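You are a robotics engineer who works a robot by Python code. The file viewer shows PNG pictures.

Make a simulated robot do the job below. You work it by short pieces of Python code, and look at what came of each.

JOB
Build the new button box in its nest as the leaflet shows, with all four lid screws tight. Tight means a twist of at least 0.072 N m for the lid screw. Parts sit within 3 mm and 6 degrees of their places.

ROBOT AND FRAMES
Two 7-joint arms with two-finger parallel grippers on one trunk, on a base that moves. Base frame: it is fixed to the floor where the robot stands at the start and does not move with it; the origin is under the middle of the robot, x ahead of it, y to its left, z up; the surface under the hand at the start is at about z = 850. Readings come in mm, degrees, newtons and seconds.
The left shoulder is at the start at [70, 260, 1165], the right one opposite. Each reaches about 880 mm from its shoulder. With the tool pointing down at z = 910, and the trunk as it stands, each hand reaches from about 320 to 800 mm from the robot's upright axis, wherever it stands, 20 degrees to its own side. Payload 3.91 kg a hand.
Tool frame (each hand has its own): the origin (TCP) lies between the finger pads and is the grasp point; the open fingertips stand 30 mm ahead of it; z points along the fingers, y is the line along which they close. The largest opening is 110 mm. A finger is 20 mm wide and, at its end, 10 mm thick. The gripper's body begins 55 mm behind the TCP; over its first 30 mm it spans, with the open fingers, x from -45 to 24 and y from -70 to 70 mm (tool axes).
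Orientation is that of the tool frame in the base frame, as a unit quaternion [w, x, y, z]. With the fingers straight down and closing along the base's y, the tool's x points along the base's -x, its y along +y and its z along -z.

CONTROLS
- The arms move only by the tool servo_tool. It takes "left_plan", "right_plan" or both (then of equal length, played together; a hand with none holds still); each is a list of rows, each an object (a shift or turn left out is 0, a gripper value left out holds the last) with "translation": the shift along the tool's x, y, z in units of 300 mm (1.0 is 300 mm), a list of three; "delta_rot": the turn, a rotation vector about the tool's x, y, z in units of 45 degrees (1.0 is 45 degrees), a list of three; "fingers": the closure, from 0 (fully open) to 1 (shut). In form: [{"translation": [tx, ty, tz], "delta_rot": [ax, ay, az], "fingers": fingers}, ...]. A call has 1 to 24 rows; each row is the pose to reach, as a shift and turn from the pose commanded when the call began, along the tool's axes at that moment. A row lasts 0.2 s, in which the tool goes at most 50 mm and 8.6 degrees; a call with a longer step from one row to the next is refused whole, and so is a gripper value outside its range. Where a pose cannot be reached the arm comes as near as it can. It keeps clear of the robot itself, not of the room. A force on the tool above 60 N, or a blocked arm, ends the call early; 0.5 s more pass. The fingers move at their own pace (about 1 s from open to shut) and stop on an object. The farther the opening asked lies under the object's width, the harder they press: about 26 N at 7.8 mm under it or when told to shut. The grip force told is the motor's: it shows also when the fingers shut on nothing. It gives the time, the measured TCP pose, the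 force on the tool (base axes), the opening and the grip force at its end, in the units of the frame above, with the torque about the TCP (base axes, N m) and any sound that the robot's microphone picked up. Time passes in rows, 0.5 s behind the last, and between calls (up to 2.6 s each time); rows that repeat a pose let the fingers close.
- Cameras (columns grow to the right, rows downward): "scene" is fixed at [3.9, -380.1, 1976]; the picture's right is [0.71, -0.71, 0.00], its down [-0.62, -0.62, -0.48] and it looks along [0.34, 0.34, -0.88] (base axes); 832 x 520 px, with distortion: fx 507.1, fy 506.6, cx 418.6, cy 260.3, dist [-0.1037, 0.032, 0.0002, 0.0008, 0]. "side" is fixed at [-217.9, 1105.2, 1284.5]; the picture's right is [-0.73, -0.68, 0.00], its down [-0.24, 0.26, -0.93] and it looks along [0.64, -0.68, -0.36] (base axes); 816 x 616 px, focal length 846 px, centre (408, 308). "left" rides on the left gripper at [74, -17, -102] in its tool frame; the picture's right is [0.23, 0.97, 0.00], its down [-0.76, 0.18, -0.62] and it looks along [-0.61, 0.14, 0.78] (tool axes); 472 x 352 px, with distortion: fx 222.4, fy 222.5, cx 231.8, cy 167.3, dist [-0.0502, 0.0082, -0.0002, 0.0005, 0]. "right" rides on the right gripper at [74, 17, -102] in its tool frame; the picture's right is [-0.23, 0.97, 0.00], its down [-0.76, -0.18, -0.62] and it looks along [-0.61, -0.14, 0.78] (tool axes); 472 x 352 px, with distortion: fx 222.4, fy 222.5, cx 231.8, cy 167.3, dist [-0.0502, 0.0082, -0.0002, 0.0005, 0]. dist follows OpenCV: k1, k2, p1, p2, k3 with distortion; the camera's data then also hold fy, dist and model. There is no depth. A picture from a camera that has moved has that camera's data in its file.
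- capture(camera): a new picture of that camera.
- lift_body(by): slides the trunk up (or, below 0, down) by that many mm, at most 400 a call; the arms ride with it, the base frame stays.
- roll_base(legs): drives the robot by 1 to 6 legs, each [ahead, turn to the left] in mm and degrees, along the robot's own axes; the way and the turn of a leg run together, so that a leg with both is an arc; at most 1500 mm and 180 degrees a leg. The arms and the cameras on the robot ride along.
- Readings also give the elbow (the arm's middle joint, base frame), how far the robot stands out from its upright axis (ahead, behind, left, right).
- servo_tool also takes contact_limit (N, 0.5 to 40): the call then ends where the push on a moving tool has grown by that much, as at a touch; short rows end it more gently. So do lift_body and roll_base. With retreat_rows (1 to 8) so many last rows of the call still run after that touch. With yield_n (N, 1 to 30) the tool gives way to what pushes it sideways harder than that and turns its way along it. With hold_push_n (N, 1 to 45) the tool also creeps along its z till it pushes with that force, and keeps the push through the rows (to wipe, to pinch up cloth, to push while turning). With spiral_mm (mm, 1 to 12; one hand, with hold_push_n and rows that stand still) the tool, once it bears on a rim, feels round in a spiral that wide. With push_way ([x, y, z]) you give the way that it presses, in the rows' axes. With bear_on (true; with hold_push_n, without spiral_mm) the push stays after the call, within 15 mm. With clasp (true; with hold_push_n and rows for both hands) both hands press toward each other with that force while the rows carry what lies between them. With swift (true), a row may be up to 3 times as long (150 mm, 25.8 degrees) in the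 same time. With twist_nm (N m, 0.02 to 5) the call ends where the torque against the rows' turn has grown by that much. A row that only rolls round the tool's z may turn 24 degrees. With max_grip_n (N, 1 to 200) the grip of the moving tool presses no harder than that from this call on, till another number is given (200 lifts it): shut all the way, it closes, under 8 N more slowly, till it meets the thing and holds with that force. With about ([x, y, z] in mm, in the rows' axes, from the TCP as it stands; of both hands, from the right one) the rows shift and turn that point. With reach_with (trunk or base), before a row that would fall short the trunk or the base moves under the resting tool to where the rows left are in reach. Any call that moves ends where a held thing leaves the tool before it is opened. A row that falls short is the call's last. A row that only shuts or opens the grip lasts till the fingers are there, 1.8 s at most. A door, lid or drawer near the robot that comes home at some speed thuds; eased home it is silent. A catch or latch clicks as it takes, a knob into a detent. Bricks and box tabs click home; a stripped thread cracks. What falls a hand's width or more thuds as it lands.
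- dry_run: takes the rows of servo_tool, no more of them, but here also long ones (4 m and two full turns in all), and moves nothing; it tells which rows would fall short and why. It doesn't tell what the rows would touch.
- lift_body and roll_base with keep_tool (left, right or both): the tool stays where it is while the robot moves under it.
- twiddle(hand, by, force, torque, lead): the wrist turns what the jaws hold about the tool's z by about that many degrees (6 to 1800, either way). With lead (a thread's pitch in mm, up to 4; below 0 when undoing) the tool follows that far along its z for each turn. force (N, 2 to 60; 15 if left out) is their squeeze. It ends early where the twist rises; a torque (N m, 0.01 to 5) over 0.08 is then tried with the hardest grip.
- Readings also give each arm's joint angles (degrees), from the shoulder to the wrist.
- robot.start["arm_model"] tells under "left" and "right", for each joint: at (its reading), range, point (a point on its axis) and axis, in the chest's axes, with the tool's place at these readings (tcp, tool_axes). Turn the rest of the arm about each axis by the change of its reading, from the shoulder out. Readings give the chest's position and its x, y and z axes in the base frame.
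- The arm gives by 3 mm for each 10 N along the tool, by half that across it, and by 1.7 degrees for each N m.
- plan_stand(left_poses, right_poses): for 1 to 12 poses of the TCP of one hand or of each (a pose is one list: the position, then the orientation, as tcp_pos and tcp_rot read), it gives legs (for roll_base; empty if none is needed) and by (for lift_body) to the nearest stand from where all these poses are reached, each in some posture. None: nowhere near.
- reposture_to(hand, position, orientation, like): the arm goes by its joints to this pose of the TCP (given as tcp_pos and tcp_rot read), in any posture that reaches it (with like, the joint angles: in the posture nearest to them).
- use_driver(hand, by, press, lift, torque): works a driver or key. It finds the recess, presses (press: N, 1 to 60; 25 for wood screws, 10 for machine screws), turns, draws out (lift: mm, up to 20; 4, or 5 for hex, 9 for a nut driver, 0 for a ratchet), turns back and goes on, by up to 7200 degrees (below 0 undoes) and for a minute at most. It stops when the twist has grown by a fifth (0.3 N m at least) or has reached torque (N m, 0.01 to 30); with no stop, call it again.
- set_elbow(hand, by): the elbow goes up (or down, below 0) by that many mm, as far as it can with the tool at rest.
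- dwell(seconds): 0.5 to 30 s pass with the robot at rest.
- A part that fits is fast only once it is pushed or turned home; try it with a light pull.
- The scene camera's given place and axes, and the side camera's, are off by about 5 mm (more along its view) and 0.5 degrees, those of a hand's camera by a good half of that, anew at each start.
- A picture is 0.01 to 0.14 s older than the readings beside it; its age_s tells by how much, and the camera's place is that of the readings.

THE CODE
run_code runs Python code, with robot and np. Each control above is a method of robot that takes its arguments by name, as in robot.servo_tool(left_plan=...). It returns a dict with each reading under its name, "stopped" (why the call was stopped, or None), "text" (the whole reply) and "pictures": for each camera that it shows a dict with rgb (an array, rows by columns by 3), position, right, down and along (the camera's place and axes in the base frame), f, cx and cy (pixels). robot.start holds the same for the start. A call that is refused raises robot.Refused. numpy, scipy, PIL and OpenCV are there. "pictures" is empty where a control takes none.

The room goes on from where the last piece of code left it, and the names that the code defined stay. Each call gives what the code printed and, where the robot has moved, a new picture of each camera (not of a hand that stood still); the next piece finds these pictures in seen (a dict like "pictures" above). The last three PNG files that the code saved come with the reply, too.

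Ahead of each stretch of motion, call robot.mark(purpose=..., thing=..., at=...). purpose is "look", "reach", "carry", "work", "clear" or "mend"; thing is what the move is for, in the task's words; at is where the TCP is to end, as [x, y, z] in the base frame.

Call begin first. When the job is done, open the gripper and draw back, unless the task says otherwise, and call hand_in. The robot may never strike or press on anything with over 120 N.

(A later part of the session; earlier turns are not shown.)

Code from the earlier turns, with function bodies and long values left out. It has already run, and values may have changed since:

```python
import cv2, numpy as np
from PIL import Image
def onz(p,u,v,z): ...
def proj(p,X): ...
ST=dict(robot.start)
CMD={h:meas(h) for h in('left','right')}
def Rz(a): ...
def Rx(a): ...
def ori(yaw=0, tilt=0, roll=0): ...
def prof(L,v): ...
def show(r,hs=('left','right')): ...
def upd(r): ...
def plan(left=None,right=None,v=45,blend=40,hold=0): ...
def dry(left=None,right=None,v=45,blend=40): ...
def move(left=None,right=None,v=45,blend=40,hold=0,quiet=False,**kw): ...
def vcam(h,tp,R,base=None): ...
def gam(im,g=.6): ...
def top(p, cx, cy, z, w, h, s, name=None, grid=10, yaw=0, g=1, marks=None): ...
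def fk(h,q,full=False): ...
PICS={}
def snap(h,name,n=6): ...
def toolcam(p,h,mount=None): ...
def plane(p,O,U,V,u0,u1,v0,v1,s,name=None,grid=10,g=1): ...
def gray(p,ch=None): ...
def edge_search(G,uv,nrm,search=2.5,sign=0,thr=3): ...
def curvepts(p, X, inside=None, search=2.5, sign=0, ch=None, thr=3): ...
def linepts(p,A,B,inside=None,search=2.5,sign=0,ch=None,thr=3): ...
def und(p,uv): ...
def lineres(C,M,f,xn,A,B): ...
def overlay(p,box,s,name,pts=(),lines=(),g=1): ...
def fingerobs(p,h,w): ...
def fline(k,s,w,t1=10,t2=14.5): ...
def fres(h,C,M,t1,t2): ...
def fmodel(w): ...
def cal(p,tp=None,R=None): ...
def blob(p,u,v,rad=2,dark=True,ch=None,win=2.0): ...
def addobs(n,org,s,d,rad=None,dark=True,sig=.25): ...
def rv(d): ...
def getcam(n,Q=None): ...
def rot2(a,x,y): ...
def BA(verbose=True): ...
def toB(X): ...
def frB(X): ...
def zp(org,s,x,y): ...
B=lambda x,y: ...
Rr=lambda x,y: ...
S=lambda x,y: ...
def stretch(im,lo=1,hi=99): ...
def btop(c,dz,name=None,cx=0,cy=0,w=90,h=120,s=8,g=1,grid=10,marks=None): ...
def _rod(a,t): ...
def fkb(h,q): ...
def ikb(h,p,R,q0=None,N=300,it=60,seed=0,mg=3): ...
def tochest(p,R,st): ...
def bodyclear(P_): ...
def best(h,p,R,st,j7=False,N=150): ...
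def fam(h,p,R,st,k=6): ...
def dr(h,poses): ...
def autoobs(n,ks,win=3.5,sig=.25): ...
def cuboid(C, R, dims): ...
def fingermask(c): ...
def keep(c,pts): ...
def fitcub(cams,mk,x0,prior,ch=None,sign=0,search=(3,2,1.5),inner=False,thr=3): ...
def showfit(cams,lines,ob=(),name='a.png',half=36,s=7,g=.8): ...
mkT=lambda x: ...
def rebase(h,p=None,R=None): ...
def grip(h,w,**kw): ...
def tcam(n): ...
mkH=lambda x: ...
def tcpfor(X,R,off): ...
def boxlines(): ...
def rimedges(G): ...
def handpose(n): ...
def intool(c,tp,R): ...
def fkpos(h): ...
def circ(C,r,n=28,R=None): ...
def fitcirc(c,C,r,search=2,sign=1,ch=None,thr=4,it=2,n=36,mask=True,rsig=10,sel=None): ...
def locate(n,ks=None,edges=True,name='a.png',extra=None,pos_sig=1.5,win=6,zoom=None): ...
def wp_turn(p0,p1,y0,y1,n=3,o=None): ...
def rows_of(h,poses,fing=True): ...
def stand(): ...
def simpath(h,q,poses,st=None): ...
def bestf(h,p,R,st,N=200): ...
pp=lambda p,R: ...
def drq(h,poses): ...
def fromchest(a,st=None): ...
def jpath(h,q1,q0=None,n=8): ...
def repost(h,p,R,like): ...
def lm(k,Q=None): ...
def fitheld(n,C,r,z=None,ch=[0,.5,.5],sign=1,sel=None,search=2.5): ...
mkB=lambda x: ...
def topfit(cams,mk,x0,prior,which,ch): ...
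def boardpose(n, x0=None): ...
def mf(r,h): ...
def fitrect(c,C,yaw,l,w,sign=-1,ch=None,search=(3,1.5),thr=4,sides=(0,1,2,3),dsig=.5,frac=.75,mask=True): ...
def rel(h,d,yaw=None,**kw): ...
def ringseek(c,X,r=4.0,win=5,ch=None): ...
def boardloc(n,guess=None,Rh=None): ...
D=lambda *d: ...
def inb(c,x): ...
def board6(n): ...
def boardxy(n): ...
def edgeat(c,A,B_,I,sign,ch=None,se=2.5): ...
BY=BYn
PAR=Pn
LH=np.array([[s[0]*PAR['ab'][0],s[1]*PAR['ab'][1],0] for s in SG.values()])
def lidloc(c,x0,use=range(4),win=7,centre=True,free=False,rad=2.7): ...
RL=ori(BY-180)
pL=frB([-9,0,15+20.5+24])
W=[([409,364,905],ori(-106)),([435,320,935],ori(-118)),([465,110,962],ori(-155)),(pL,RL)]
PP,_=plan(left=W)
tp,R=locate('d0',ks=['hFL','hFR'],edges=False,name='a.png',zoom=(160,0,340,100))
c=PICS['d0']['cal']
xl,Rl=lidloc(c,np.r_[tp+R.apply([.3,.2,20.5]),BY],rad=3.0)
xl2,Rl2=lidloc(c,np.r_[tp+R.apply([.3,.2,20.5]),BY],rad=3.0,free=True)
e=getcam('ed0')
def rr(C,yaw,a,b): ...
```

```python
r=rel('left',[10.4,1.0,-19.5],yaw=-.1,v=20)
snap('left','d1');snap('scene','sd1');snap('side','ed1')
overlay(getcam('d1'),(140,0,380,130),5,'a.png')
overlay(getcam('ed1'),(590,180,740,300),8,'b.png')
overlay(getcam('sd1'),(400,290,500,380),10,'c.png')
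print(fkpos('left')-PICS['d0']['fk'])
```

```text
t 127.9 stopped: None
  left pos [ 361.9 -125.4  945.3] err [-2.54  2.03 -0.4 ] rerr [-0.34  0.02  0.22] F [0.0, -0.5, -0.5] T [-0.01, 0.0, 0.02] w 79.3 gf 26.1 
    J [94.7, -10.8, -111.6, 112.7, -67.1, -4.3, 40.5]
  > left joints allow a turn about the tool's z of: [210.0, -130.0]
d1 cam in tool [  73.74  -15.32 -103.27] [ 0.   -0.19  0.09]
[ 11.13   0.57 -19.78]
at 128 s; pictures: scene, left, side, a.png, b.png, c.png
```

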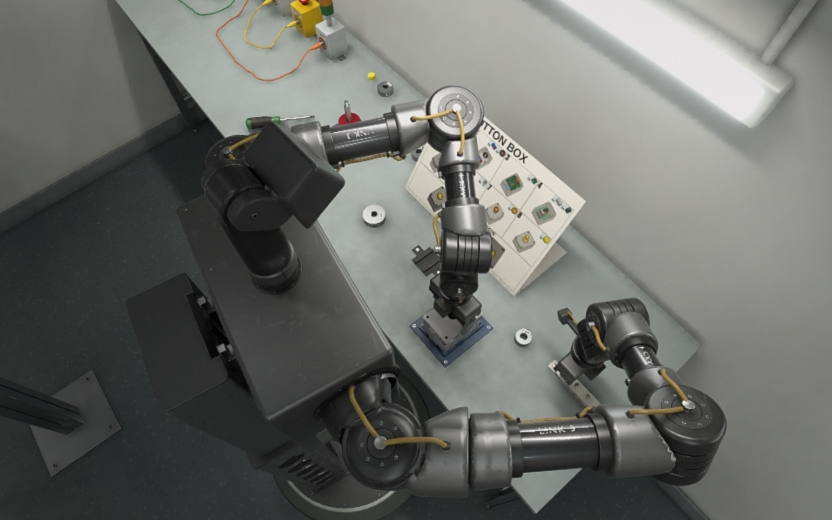

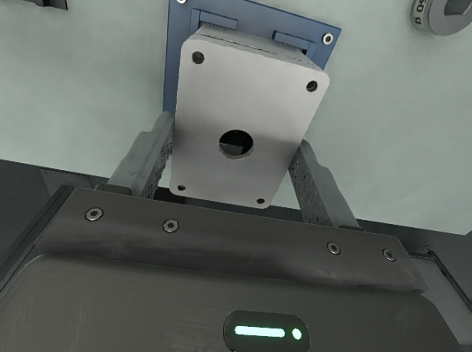

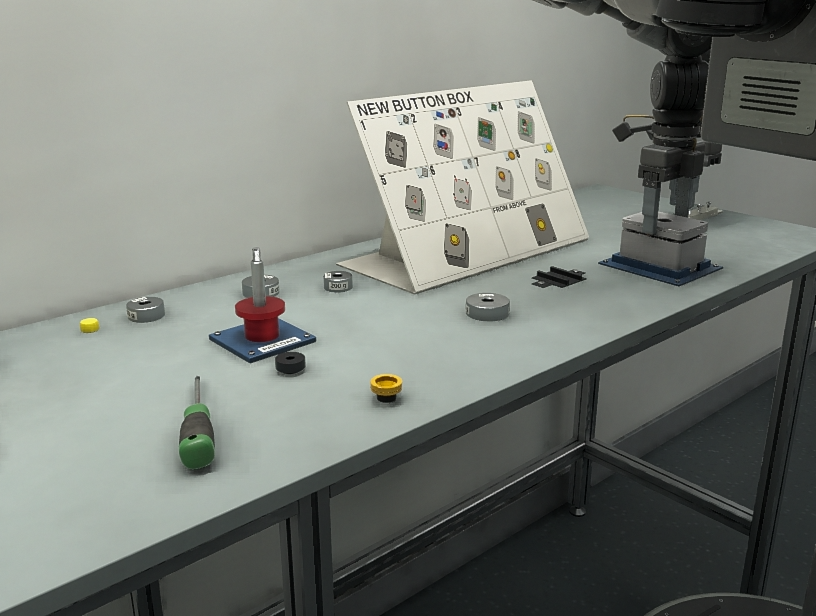

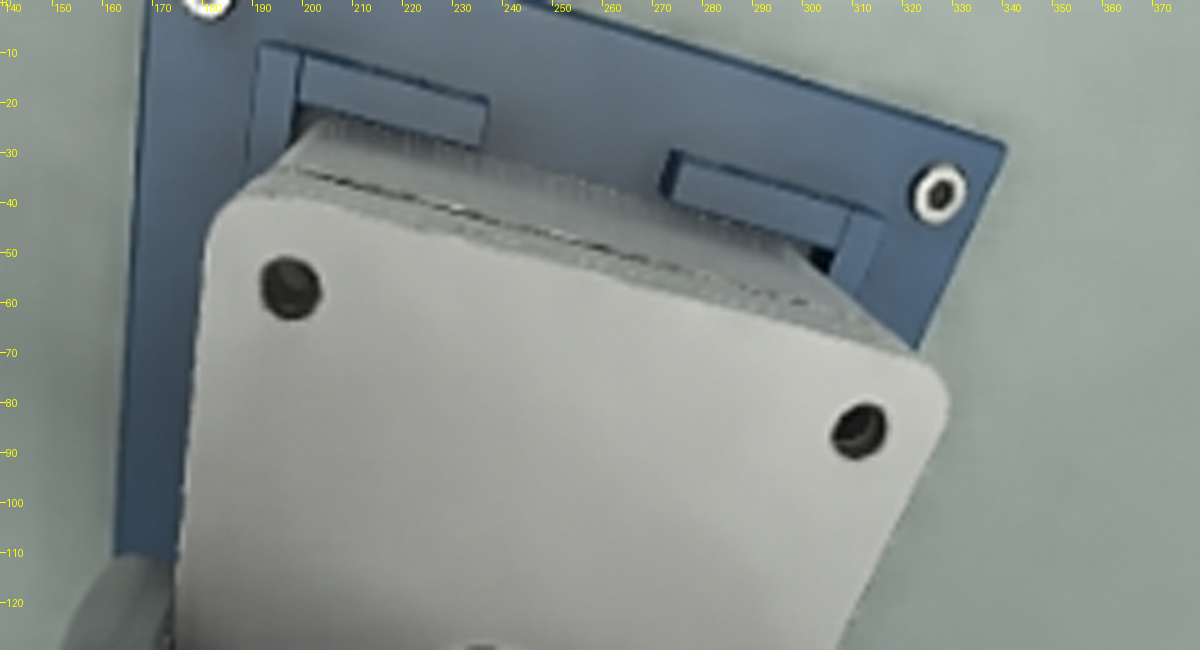

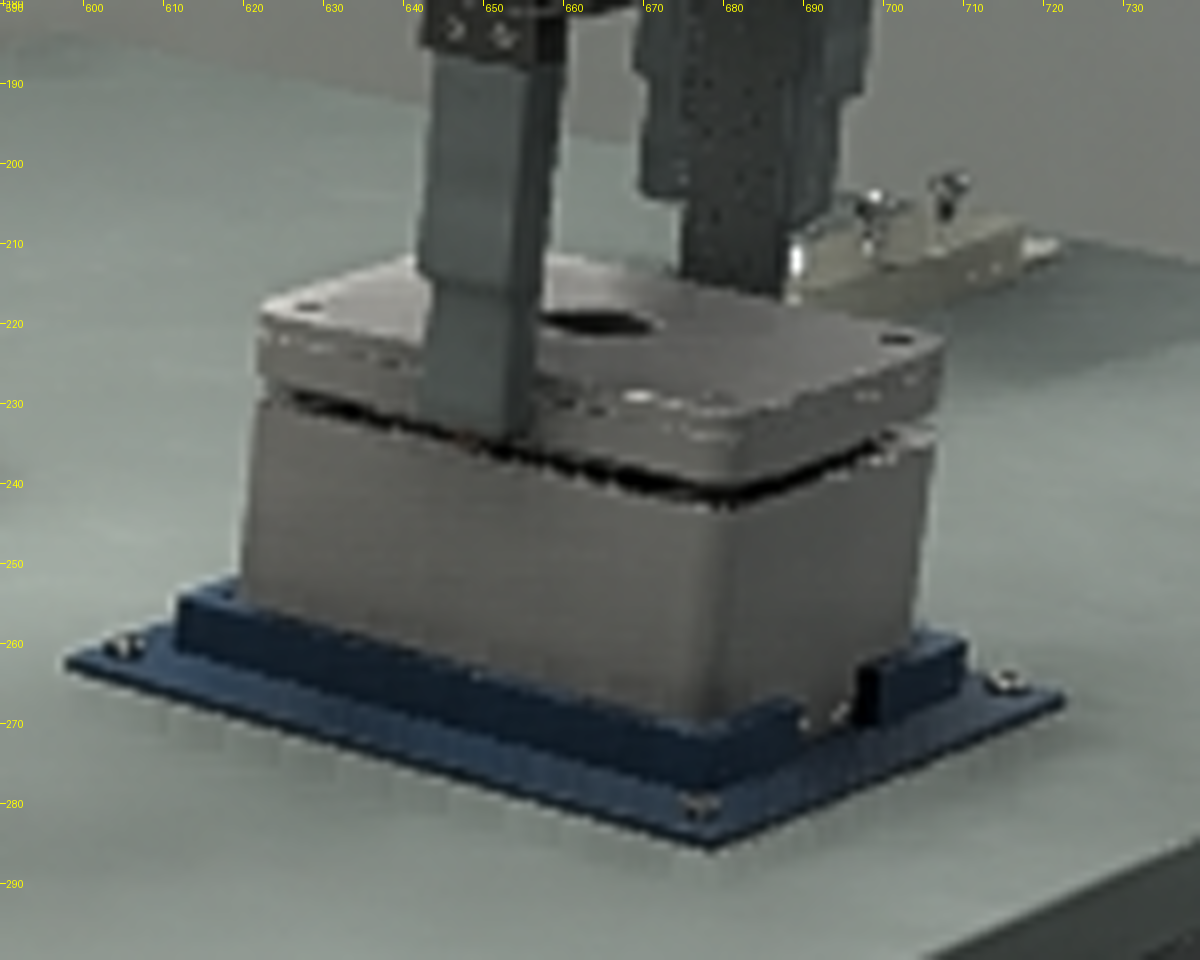

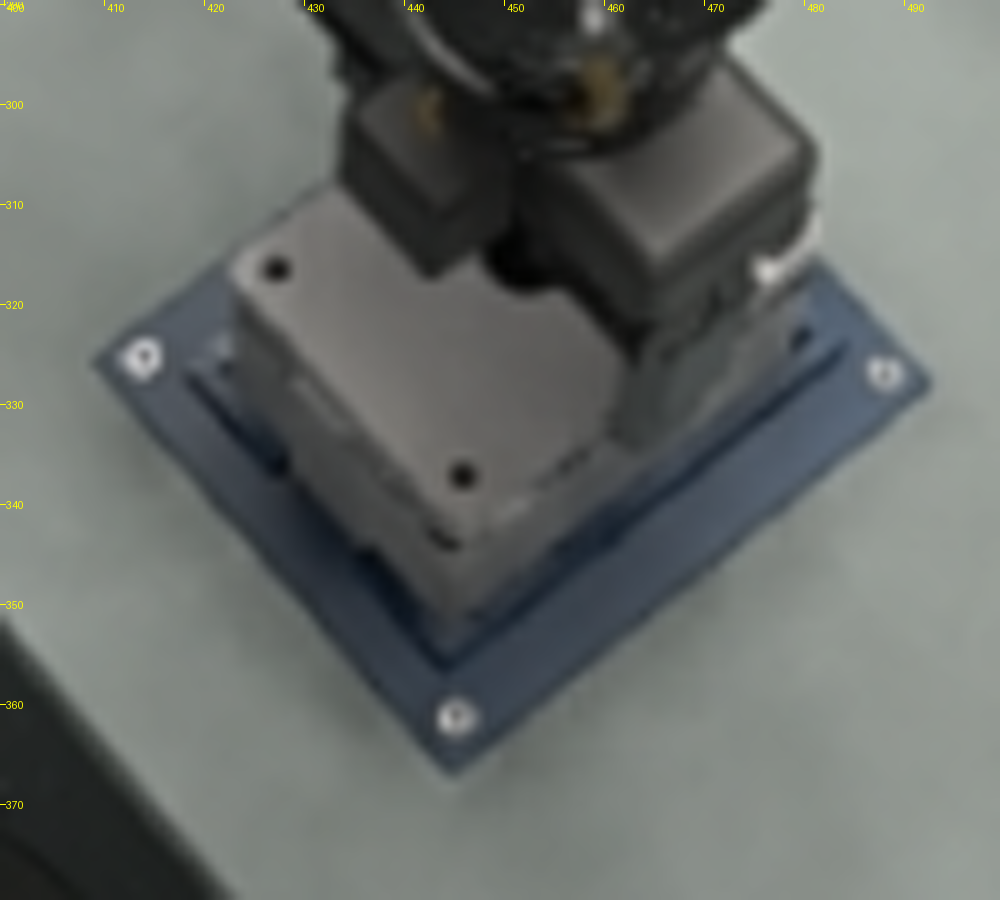

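```python
c0=PICS['d0']['cal']
u0=blob(PICS['d0'],323,19,1.5);Xn=onz(c0,*u0,lm('nFR')[2]);print(Xn,lm('nFR'))
c1=getcam('d1');u1=blob(PICS['d1'],327,38,1.5)
tp0,R0=handpose('d0')
for dz in(-19.5,-20,-20.5):
    R1=Rz(0.05)*R0
    cc=cal(PICS['d1'],tp0+[0,0,dz],R1);cc.pop('M',None);X1=onz(cc,*u1,Xn[2]);tp1=tp0+[0,0,dz]+(Xn-X1)
    print(dz,'lid in box',toB(tp1+R1.apply([.32,.18,20.65])))
s=getcam('sd1');e=getcam('ed1');s0=getcam('sd0');e0=getcam('ed0')
for k in (2,3):
    X=frB(LH[k]+[0,0,19.5]);uv=blob(s,*proj(s,X)[0],1.2);X0=frB(LH[k]+[-10.8,-1.2,39.4]);uv0=blob(s0,*proj(s0,X0)[0],1.2)
    print(toB(onz(s,*uv,X[2]))-LH[k],toB(onz(s0,*uv0,X0[2]))-LH[k])
```

```text
[ 424.71 -190.92  855.52] [ 423.93 -190.49  855.52]
-19.5 lid in box [ 0.05  1.03 19.67]
-20 lid in box [ 0.04  0.82 19.17]
-20.5 lid in box [ 0.02  0.62 18.67]
[ 0.59  1.44 19.5 ] [-10.58  -0.03  39.4 ]
[ 0.56  1.27 19.5 ] [-10.59  -0.83  39.4 ]
at 128 s; pictures: none, as the robot has not moved
```

```python
p,R=CMD['left']
r=move(left=[(p+D(-.1,-.5,-2),R),(p+D(-.1,-.5,-8.5),R)],v=2.5,blend=1,contact_limit=6)
snap('left','d2');snap('scene','sd2');snap('side','ed2')
overlay(getcam('d2'),(140,0,380,130),5,'a.png')
overlay(getcam('ed2'),(590,180,740,300),8,'b.png')
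overlay(getcam('sd2'),(400,290,500,380),10,'c.png')
print(fkpos('left')-PICS['d0']['fk'])
```

```text
t 129.5 stopped: stopped in row 6 (left hand): the force on the tool changed by as much as was asked; the commanded pose now lies on the row's line, as far along as the tool got
  left pos [ 362.5 -126.5  943. ] err [-1.79  1.41  5.8 ] rerr [-0.34  0.02  0.1 ] F [-0.6, -0.5, -0.1] T [-0.01, 0.0, -0.02] w 79.3 gf 25.6 
    J [94.4, -11.1, -111.9, 112.3, -67.2, -4.7, 40.2]
  > left joints allow a turn about the tool's z of: [210.0, -130.0]
  > stopped in row 6 (left hand): the force on the tool changed by as much as was asked; the commanded pose now lies on the row's line, as far along as the tool got
d2 cam in tool [  73.52  -15.35 -102.67] [-0.05 -0.   -0.05]
[ 11.8    0.04 -22.71]
at 130 s; pictures: scene, side, a.png, b.png, c.png
```

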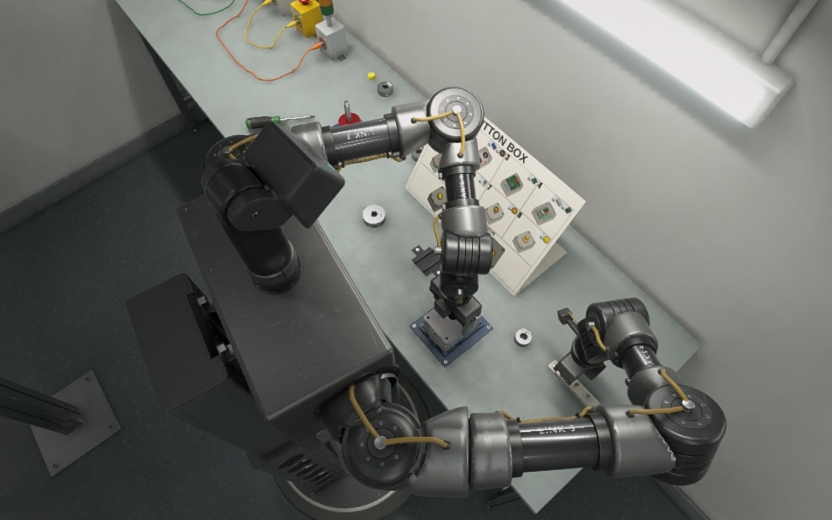

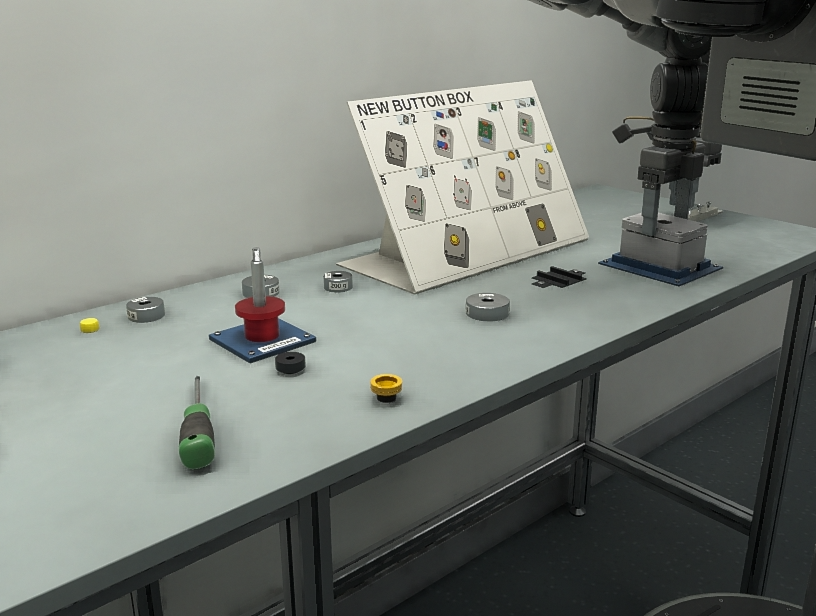

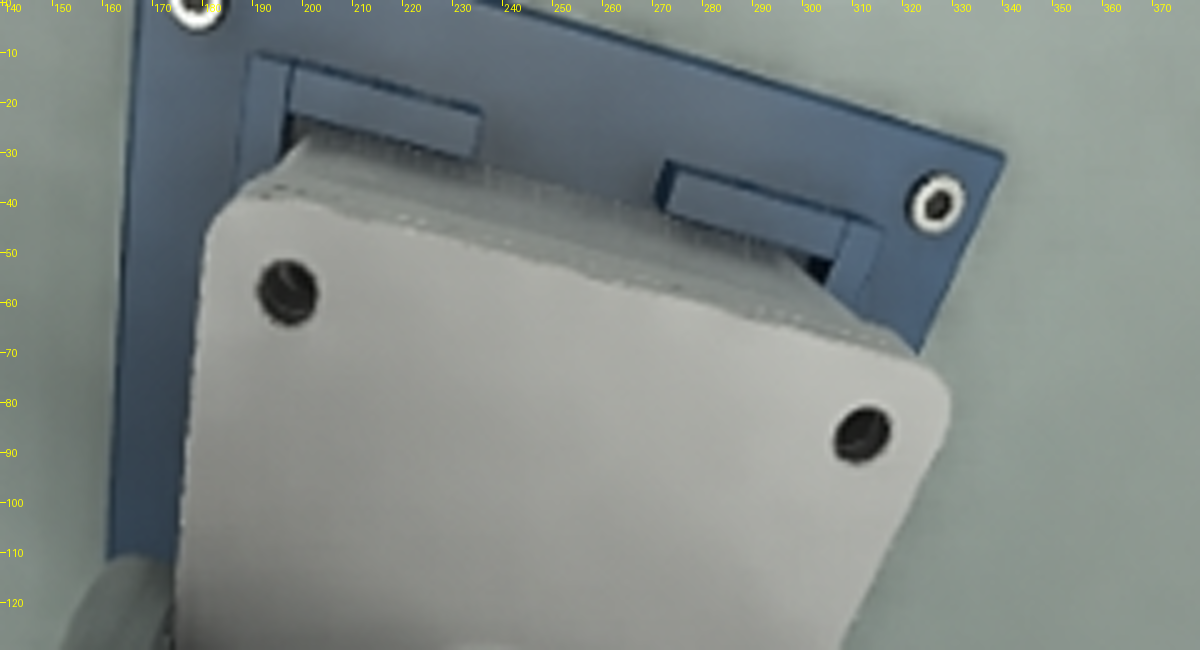

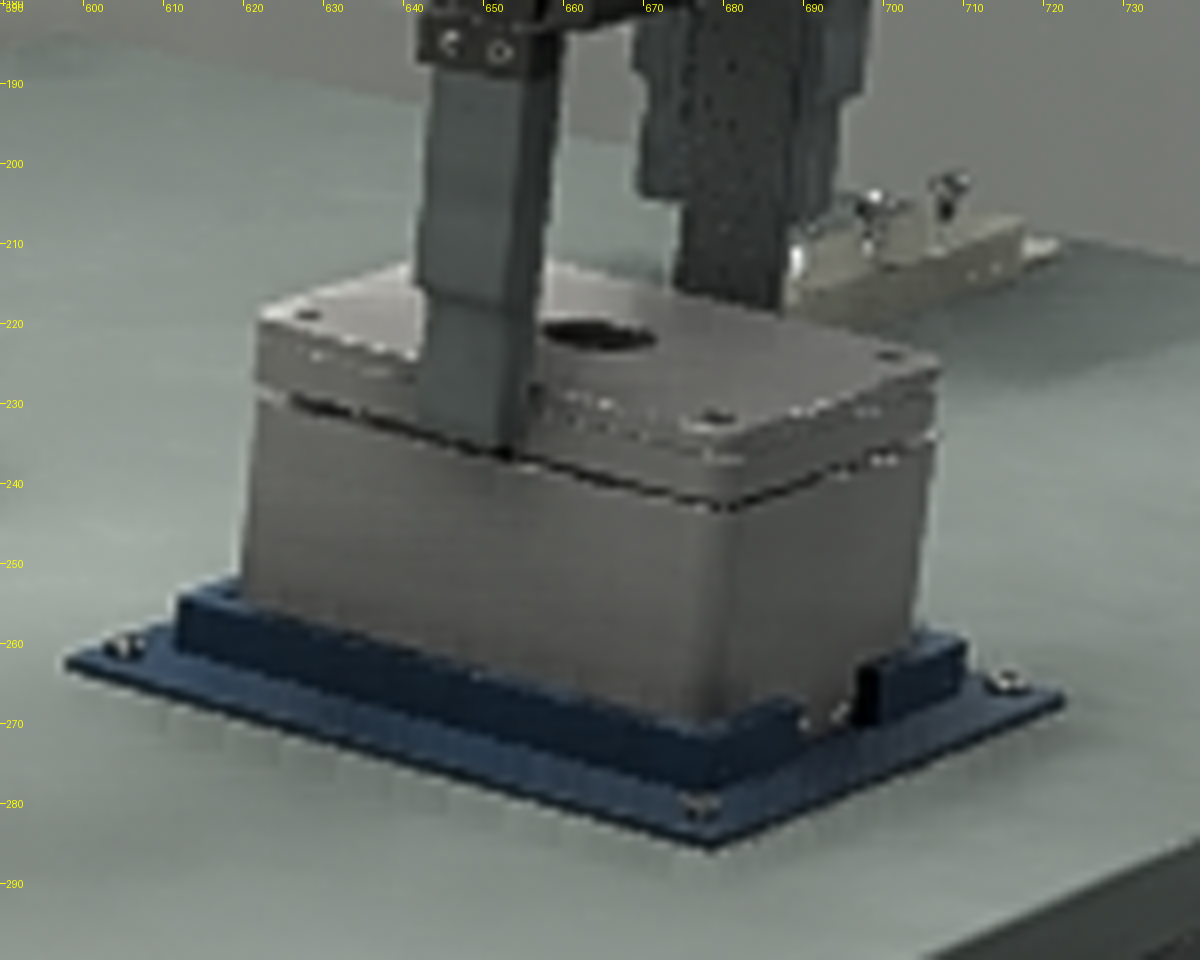

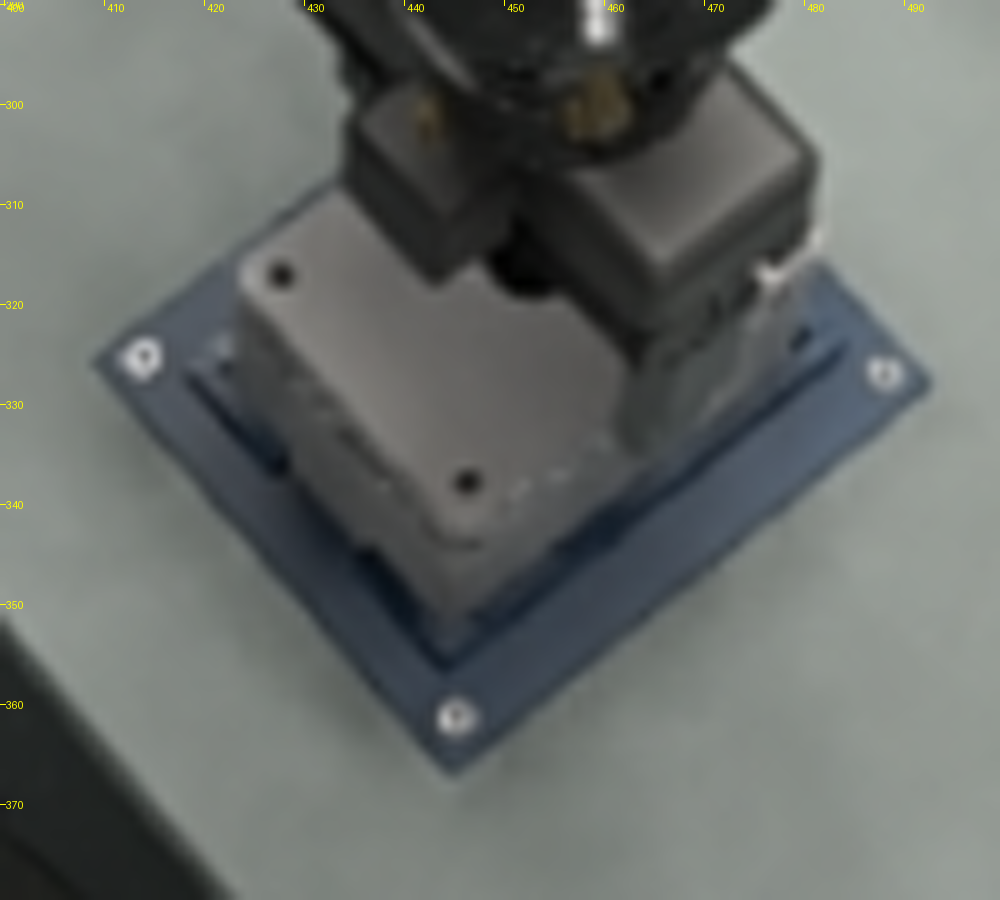

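```python
def lidstate(n,uv,sn=None):
    p=PICS[n];ct=tcam(n);u1=blob(p,*uv,1.5,win=3)
    dz=(fkpos('left')-PICS['d0']['fk'])[2];R1=rv([0,0,.05])*p['R']
    for R1 in (p['R'],R0):
        cc=cal(p,tp0+[0,0,dz],R1);cc.pop('M',None);X1=onz(cc,*u1,Xn[2]);tp1=tp0+[0,0,dz]+(Xn-X1)
        cc=cal(p,tp1,R1);cc.pop('M',None)
        x,Rl=lidloc(cc,np.r_[tp1+R1.apply([.3,.2,20.5]),BY],rad=3.0,free=True)
        print('lid in box',toB(x[:3]),'yaw',x[3]-PAR['box'][3],'tilt',x[4:],'in tool',R1.inv().apply(x[:3]-tp1))
    if sn:
        s=getcam(sn)
        for k in (2,3):
            X=x[:3]+Rl.apply(LH[k]);uv=blob(s,*proj(s,X)[0],1.2);print('  scene',toB(onz(s,*uv,X[2]))-LH[k])
lidstate('d2',(327,40),'sd2')
```

```text
lid [ 364.28 -127.75  922.4    -5.53   -0.37   -1.  ] n 5 rms px 0.1 radii [ 3.02  3.    2.98  2.93 11.08]
lid in box [ 1.27  0.66 16.7 ] yaw 0.08362828694968805 tilt [-0.37 -1.  ] in tool [ 0.22  0.07 20.41]
 lid [ 364.14 -128.16  922.4    -5.35   -0.26   -0.92] n 5 rms px 0.09 radii [ 3.02  3.    2.98  2.94 11.09]
lid in box [ 1.17  0.24 16.7 ] yaw 0.26866121638815077 tilt [-0.26 -0.92] in tool [ 0.22  0.08 20.41]
  scene [ 1.26  0.86 15.81]
  scene [ 1.37  0.3  16.09]
at 130 s; pictures: none, as the robot has not moved
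```

```python
p,R=CMD['left']
r=upd(robot.servo_tool(left_plan=rows_of('left',[(p+D(*d),R,None) for d in [(-.5,-.2,0),(-.9,-.35,-.3),(-1,-.35,-1.2),(-1,-.35,-2.5),(-1,-.35,-3.8),(-1,-.35,-5)]]),contact_limit=7));show(r,['left']);rebase('left')
snap('left','d3');snap('scene','sd3');snap('side','ed3')
overlay(getcam('d3'),(140,0,380,130),5,'a.png')
overlay(getcam('ed3'),(590,180,740,300),8,'b.png')
print(fkpos('left')-PICS['d0']['fk']);lidstate('d3',(327,39),'sd3')
```

```text
t 131.1 stopped: None
  left pos [ 361.  -128.   939.2] err [-1.5 -1.5 -3.8] rerr [ 0.6   0.54 -0.12] F [1.2, -0.1, 6.2] T [0.07, 0.31, -0.03] w 79.3 gf 25.9 
    J [93.9, -11.1, -112.0, 111.5, -67.0, -4.0, 39.6]
  > left joints allow a turn about the tool's z of: [210.0, -130.0]
d3 cam in tool [  73.03  -16.24 -103.49] [-0.23 -0.24 -0.04]
[ 10.24  -0.66 -25.29]
 lid [ 364.43 -128.7   919.85   -5.63    0.12   -0.39] n 5 rms px 0.06 radii [ 3.08  3.01  3.01  2.94 11.2 ]
lid in box [ 1.52 -0.27 14.15] yaw -0.01551819404497845 tilt [ 0.12 -0.39] in tool [ 0.23  0.09 20.38]
 lid [ 363.66 -128.04  919.84   -5.33   -0.34   -0.91] n 5 rms px 0.08 radii [ 3.07  3.02  2.99  2.92 11.15]
lid in box [ 0.69  0.31 14.14] yaw 0.2906474812159585 tilt [-0.34 -0.91] in tool [ 0.23  0.09 20.39]
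  scene [-0.44  0.51 13.22]
  scene [-0.51  0.02 13.59]
at 131 s; pictures: scene, side, a.png, b.png
```

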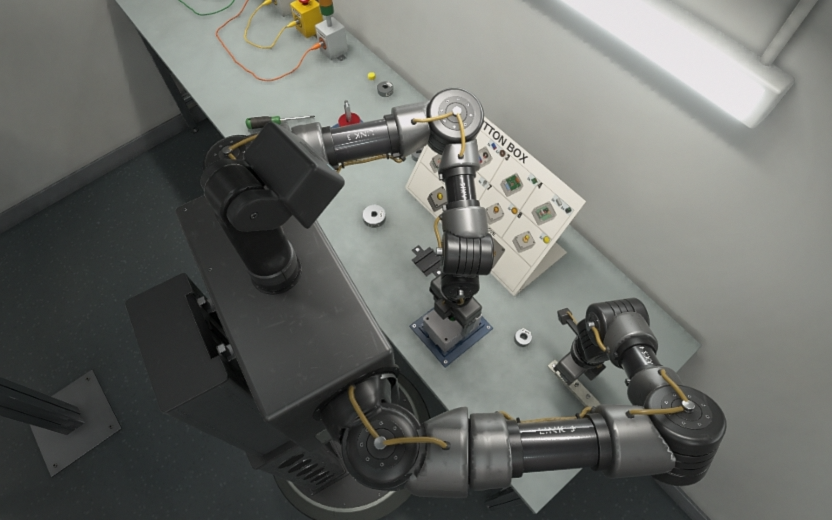

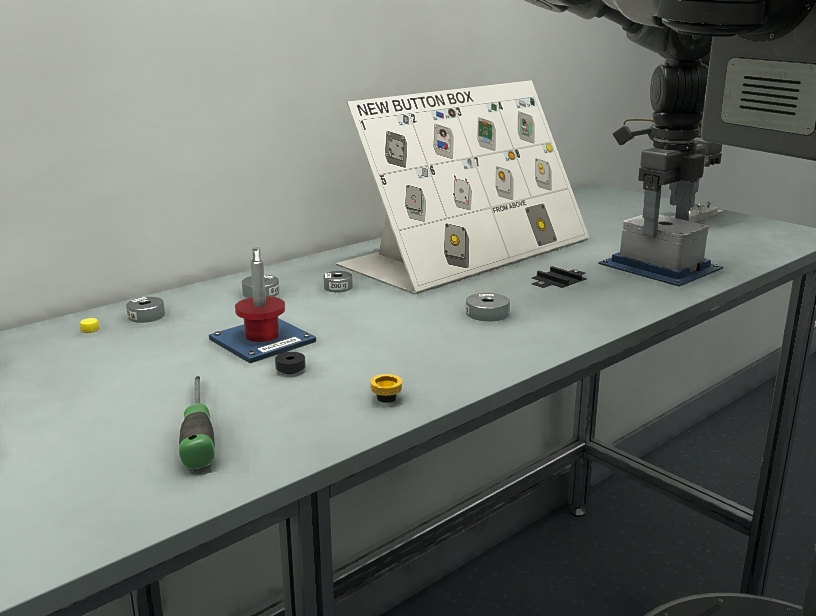

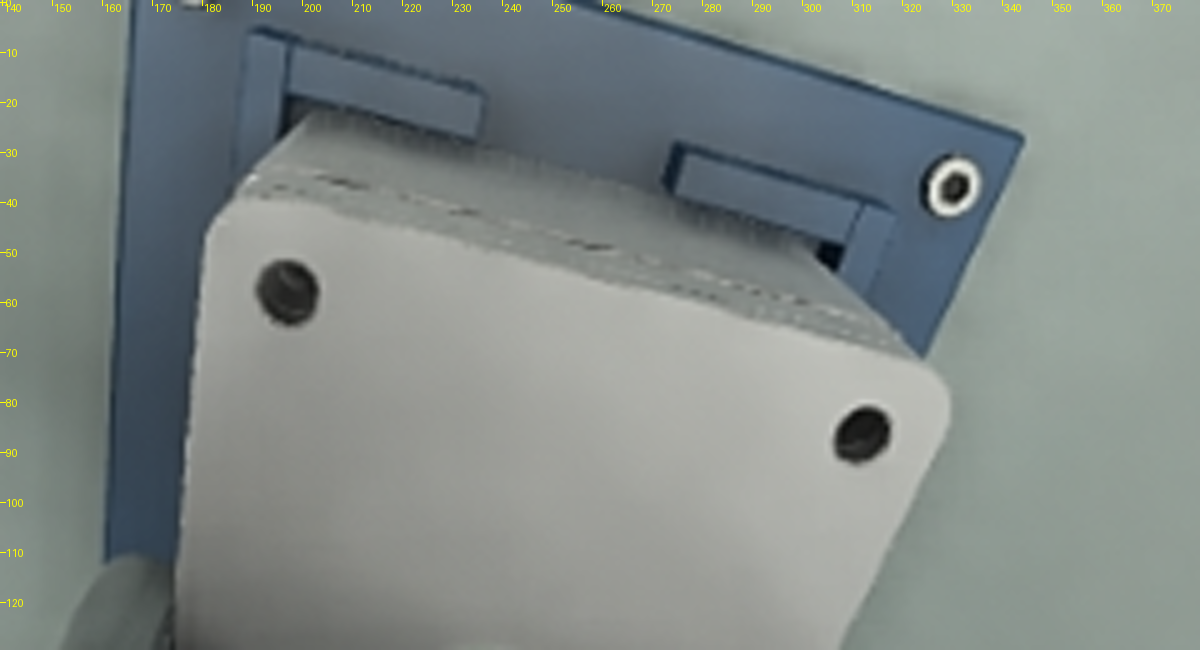

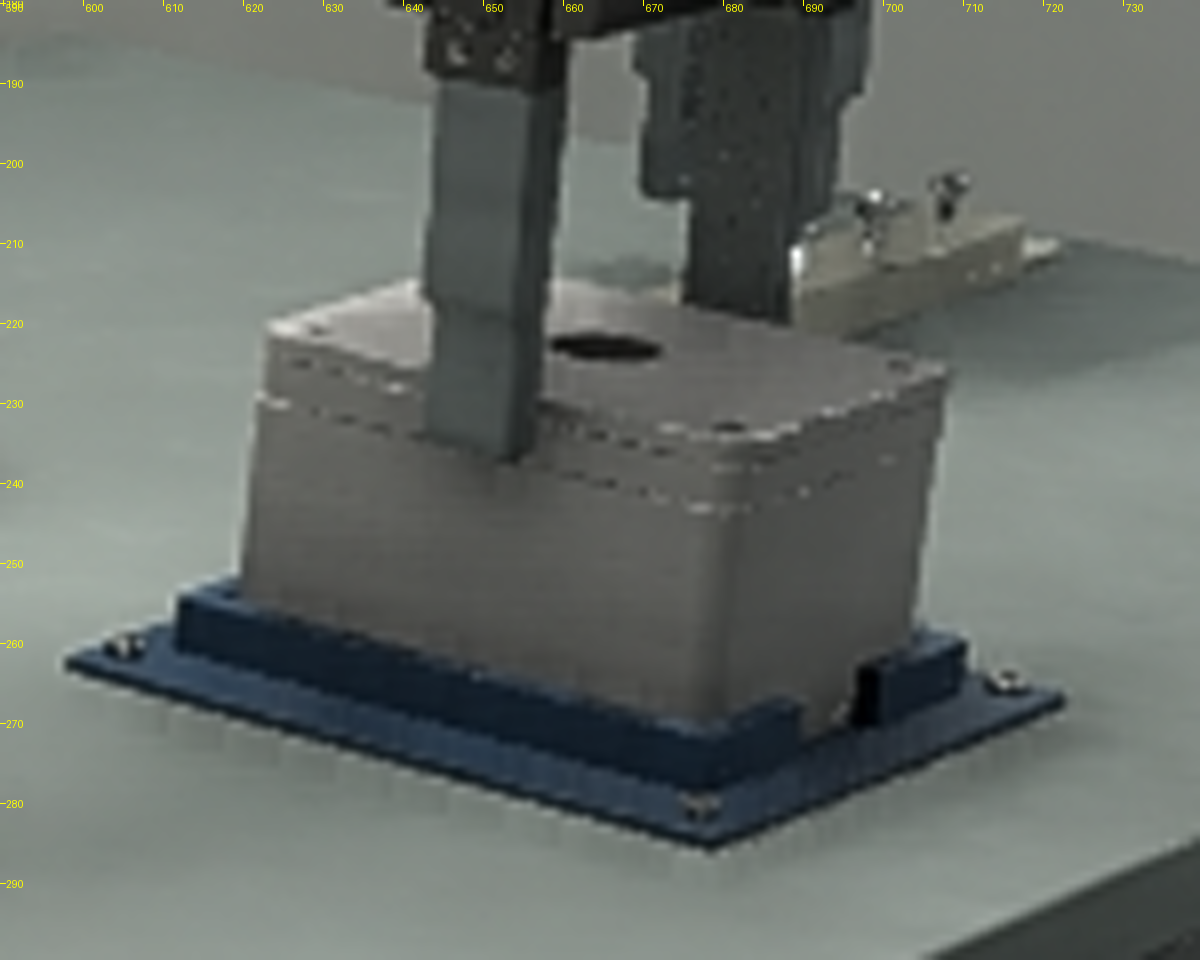

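```python
robot.mark(purpose='work',thing='lid',at=frB([0,0,33]).tolist())
p,R=CMD['left']
r=upd(robot.servo_tool(left_plan=rows_of('left',[(p+D(*d),R,None) for d in [(.3,0,-.8),(.5,0,-1.8),(.5,0,-2.8)]]),contact_limit=16));show(r,['left']);rebase('left')
snap('left','d4');snap('scene','sd4');snap('side','ed4')
overlay(getcam('d4'),(140,0,380,130),5,'a.png')
overlay(getcam('ed4'),(590,180,740,300),8,'b.png')
print(fkpos('left')-PICS['d0']['fk']);lidstate('d4',(330,37),'sd4')
```

```text
t 131.9 stopped: None
  left pos [ 361.1 -128.   938.9] err [ 0.1  0.  -0.3] rerr [-0.11  0.12  0.  ] F [0.3, -0.1, 14.3] T [0.12, 0.25, -0.02] w 79.3 gf 26.5 
    J [93.8, -11.0, -112.0, 111.4, -67.0, -4.0, 39.3]
  > left joints allow a turn about the tool's z of: [210.0, -130.0]
d4 cam in tool [  72.84  -16.02 -103.77] [-0.15 -0.11 -0.01]
[  9.63  -1.26 -24.63]
 lid [ 362.74 -127.47  920.44   -5.61    0.07    0.05] n 5 rms px 0.09 radii [ 3.05  2.99  2.95  2.95 11.21]
lid in box [-0.28  0.79 14.74] yaw 0.011364285159013221 tilt [0.07 0.05] in tool [ 0.25  0.14 20.45]
 lid [ 361.82 -126.92  920.44   -5.31   -0.25   -0.58] n 5 rms px 0.1 radii [ 3.05  2.99  2.94  2.94 11.15]
lid in box [-1.25  1.25 14.74] yaw 0.31277610592335314 tilt [-0.25 -0.58] in tool [ 0.25  0.13 20.45]
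  scene [-0.47  0.06 14.14]
  scene [-0.73 -0.17 14.41]
at 132 s; pictures: scene, side, a.png, b.png
```

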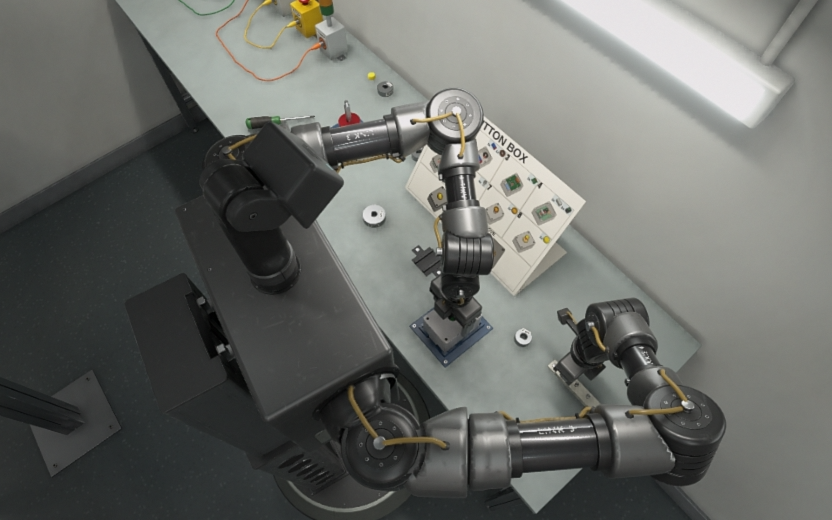

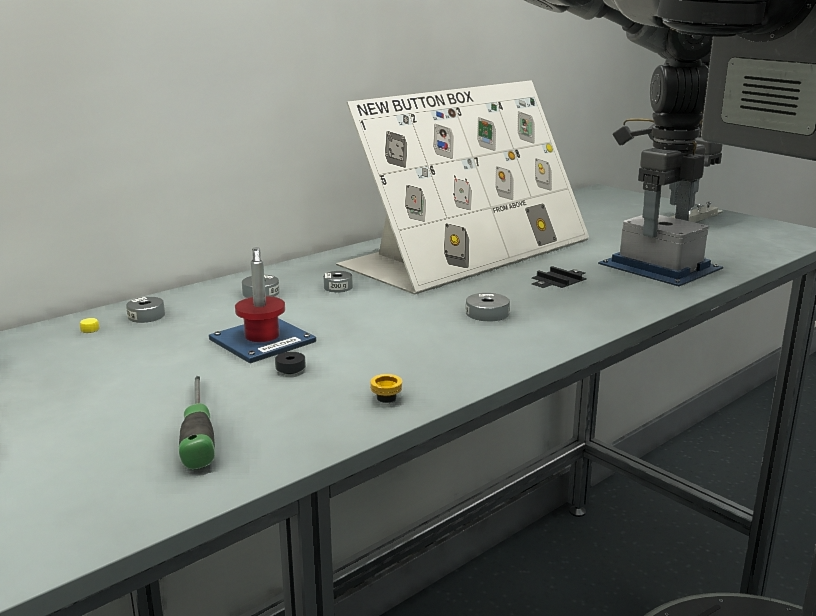

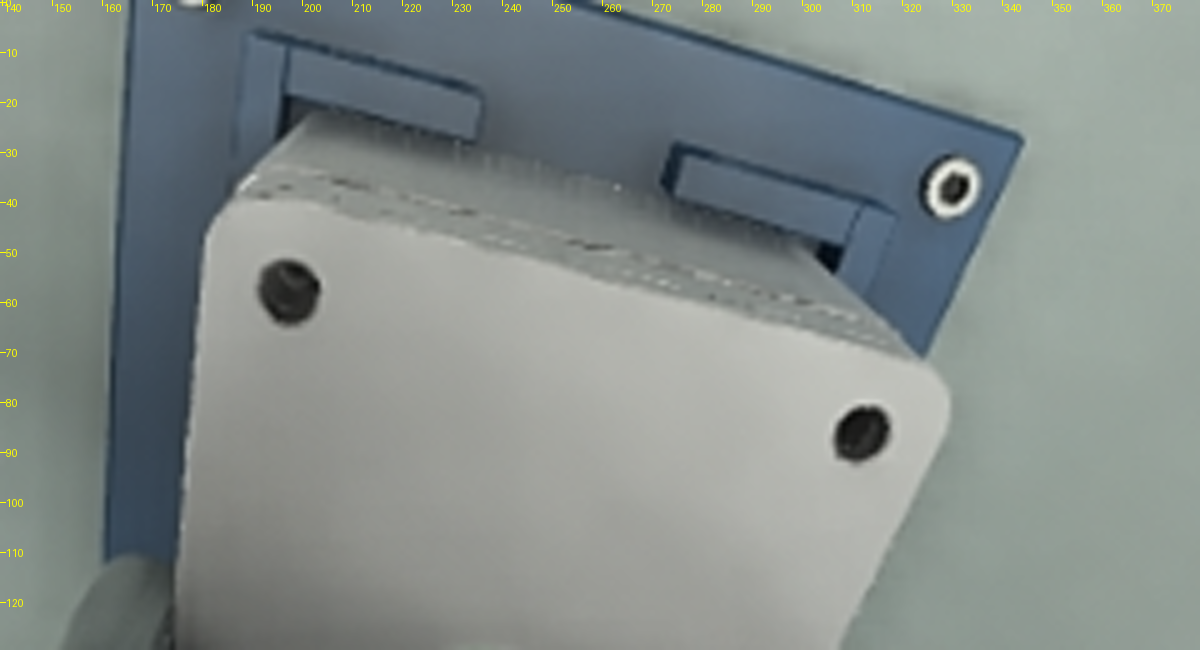

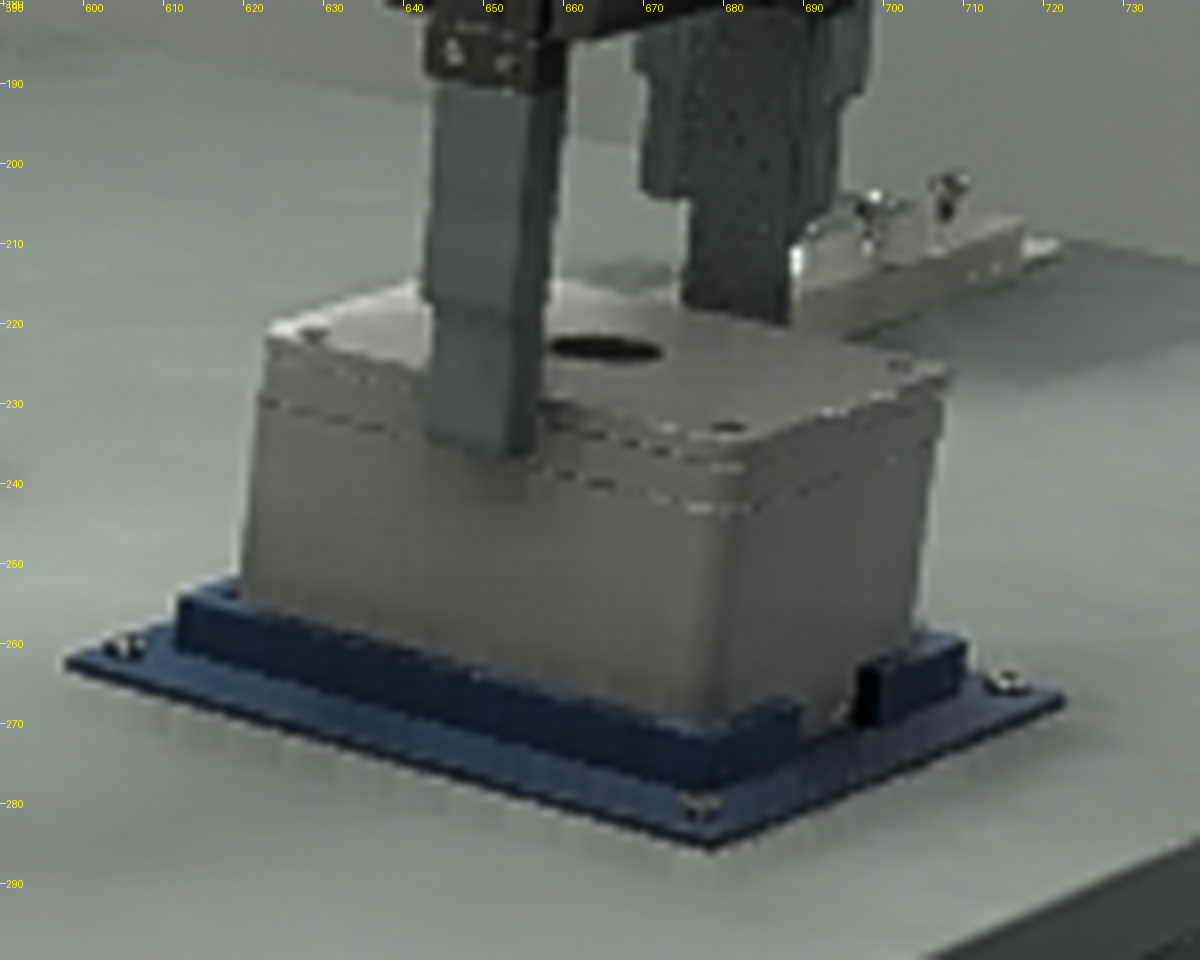

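```python
p,R=CMD['left']
r=upd(robot.servo_tool(left_plan=rows_of('left',[(p+D(*d),R,None) for d in [(.1,0.1,2),(.3,0.2,3.7)]])));show(r,['left']);rebase('left')
snap('left','d5');snap('scene','sd5');snap('side','ed5')
overlay(getcam('d5'),(140,0,380,130),5,'a.png')
overlay(getcam('ed5'),(590,180,740,300),8,'b.png')
print(fkpos('left')-PICS['d0']['fk']);lidstate('d5',(330,37),'sd5')
```

```text
t 132.5 stopped: None
  left pos [ 361.1 -128.   939. ] err [0.  0.  0.1] rerr [0. 0. 0.] F [-0.7, -0.2, 2.4] T [0.0, 0.22, 0.03] w 79.3 gf 25.4 
    J [93.9, -11.0, -112.0, 111.6, -67.0, -4.1, 39.5]
  > left joints allow a turn about the tool's z of: [210.0, -130.0]
d5 cam in tool [  72.83  -16.12 -103.77] [-0.15 -0.09 -0.02]
[  9.78  -1.31 -24.71]
 lid [ 362.74 -127.61  920.33   -5.6     0.06    0.08] n 5 rms px 0.08 radii [ 3.06  2.99  2.92  2.96 11.2 ]
lid in box [-0.27  0.65 14.63] yaw 0.020123669448864234 tilt [0.06 0.08] in tool [ 0.24  0.15 20.48]
 lid [ 361.82 -127.06  920.33   -5.3    -0.26   -0.54] n 5 rms px 0.1 radii [ 3.05  2.99  2.9   2.94 11.15]
lid in box [-1.24  1.11 14.63] yaw 0.3216769657820473 tilt [-0.26 -0.54] in tool [ 0.24  0.15 20.48]
  scene [-0.44  0.09 14.05]
  scene [-0.71 -0.15 14.34]
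at 133 s; pictures: scene, side, a.png, b.png
```

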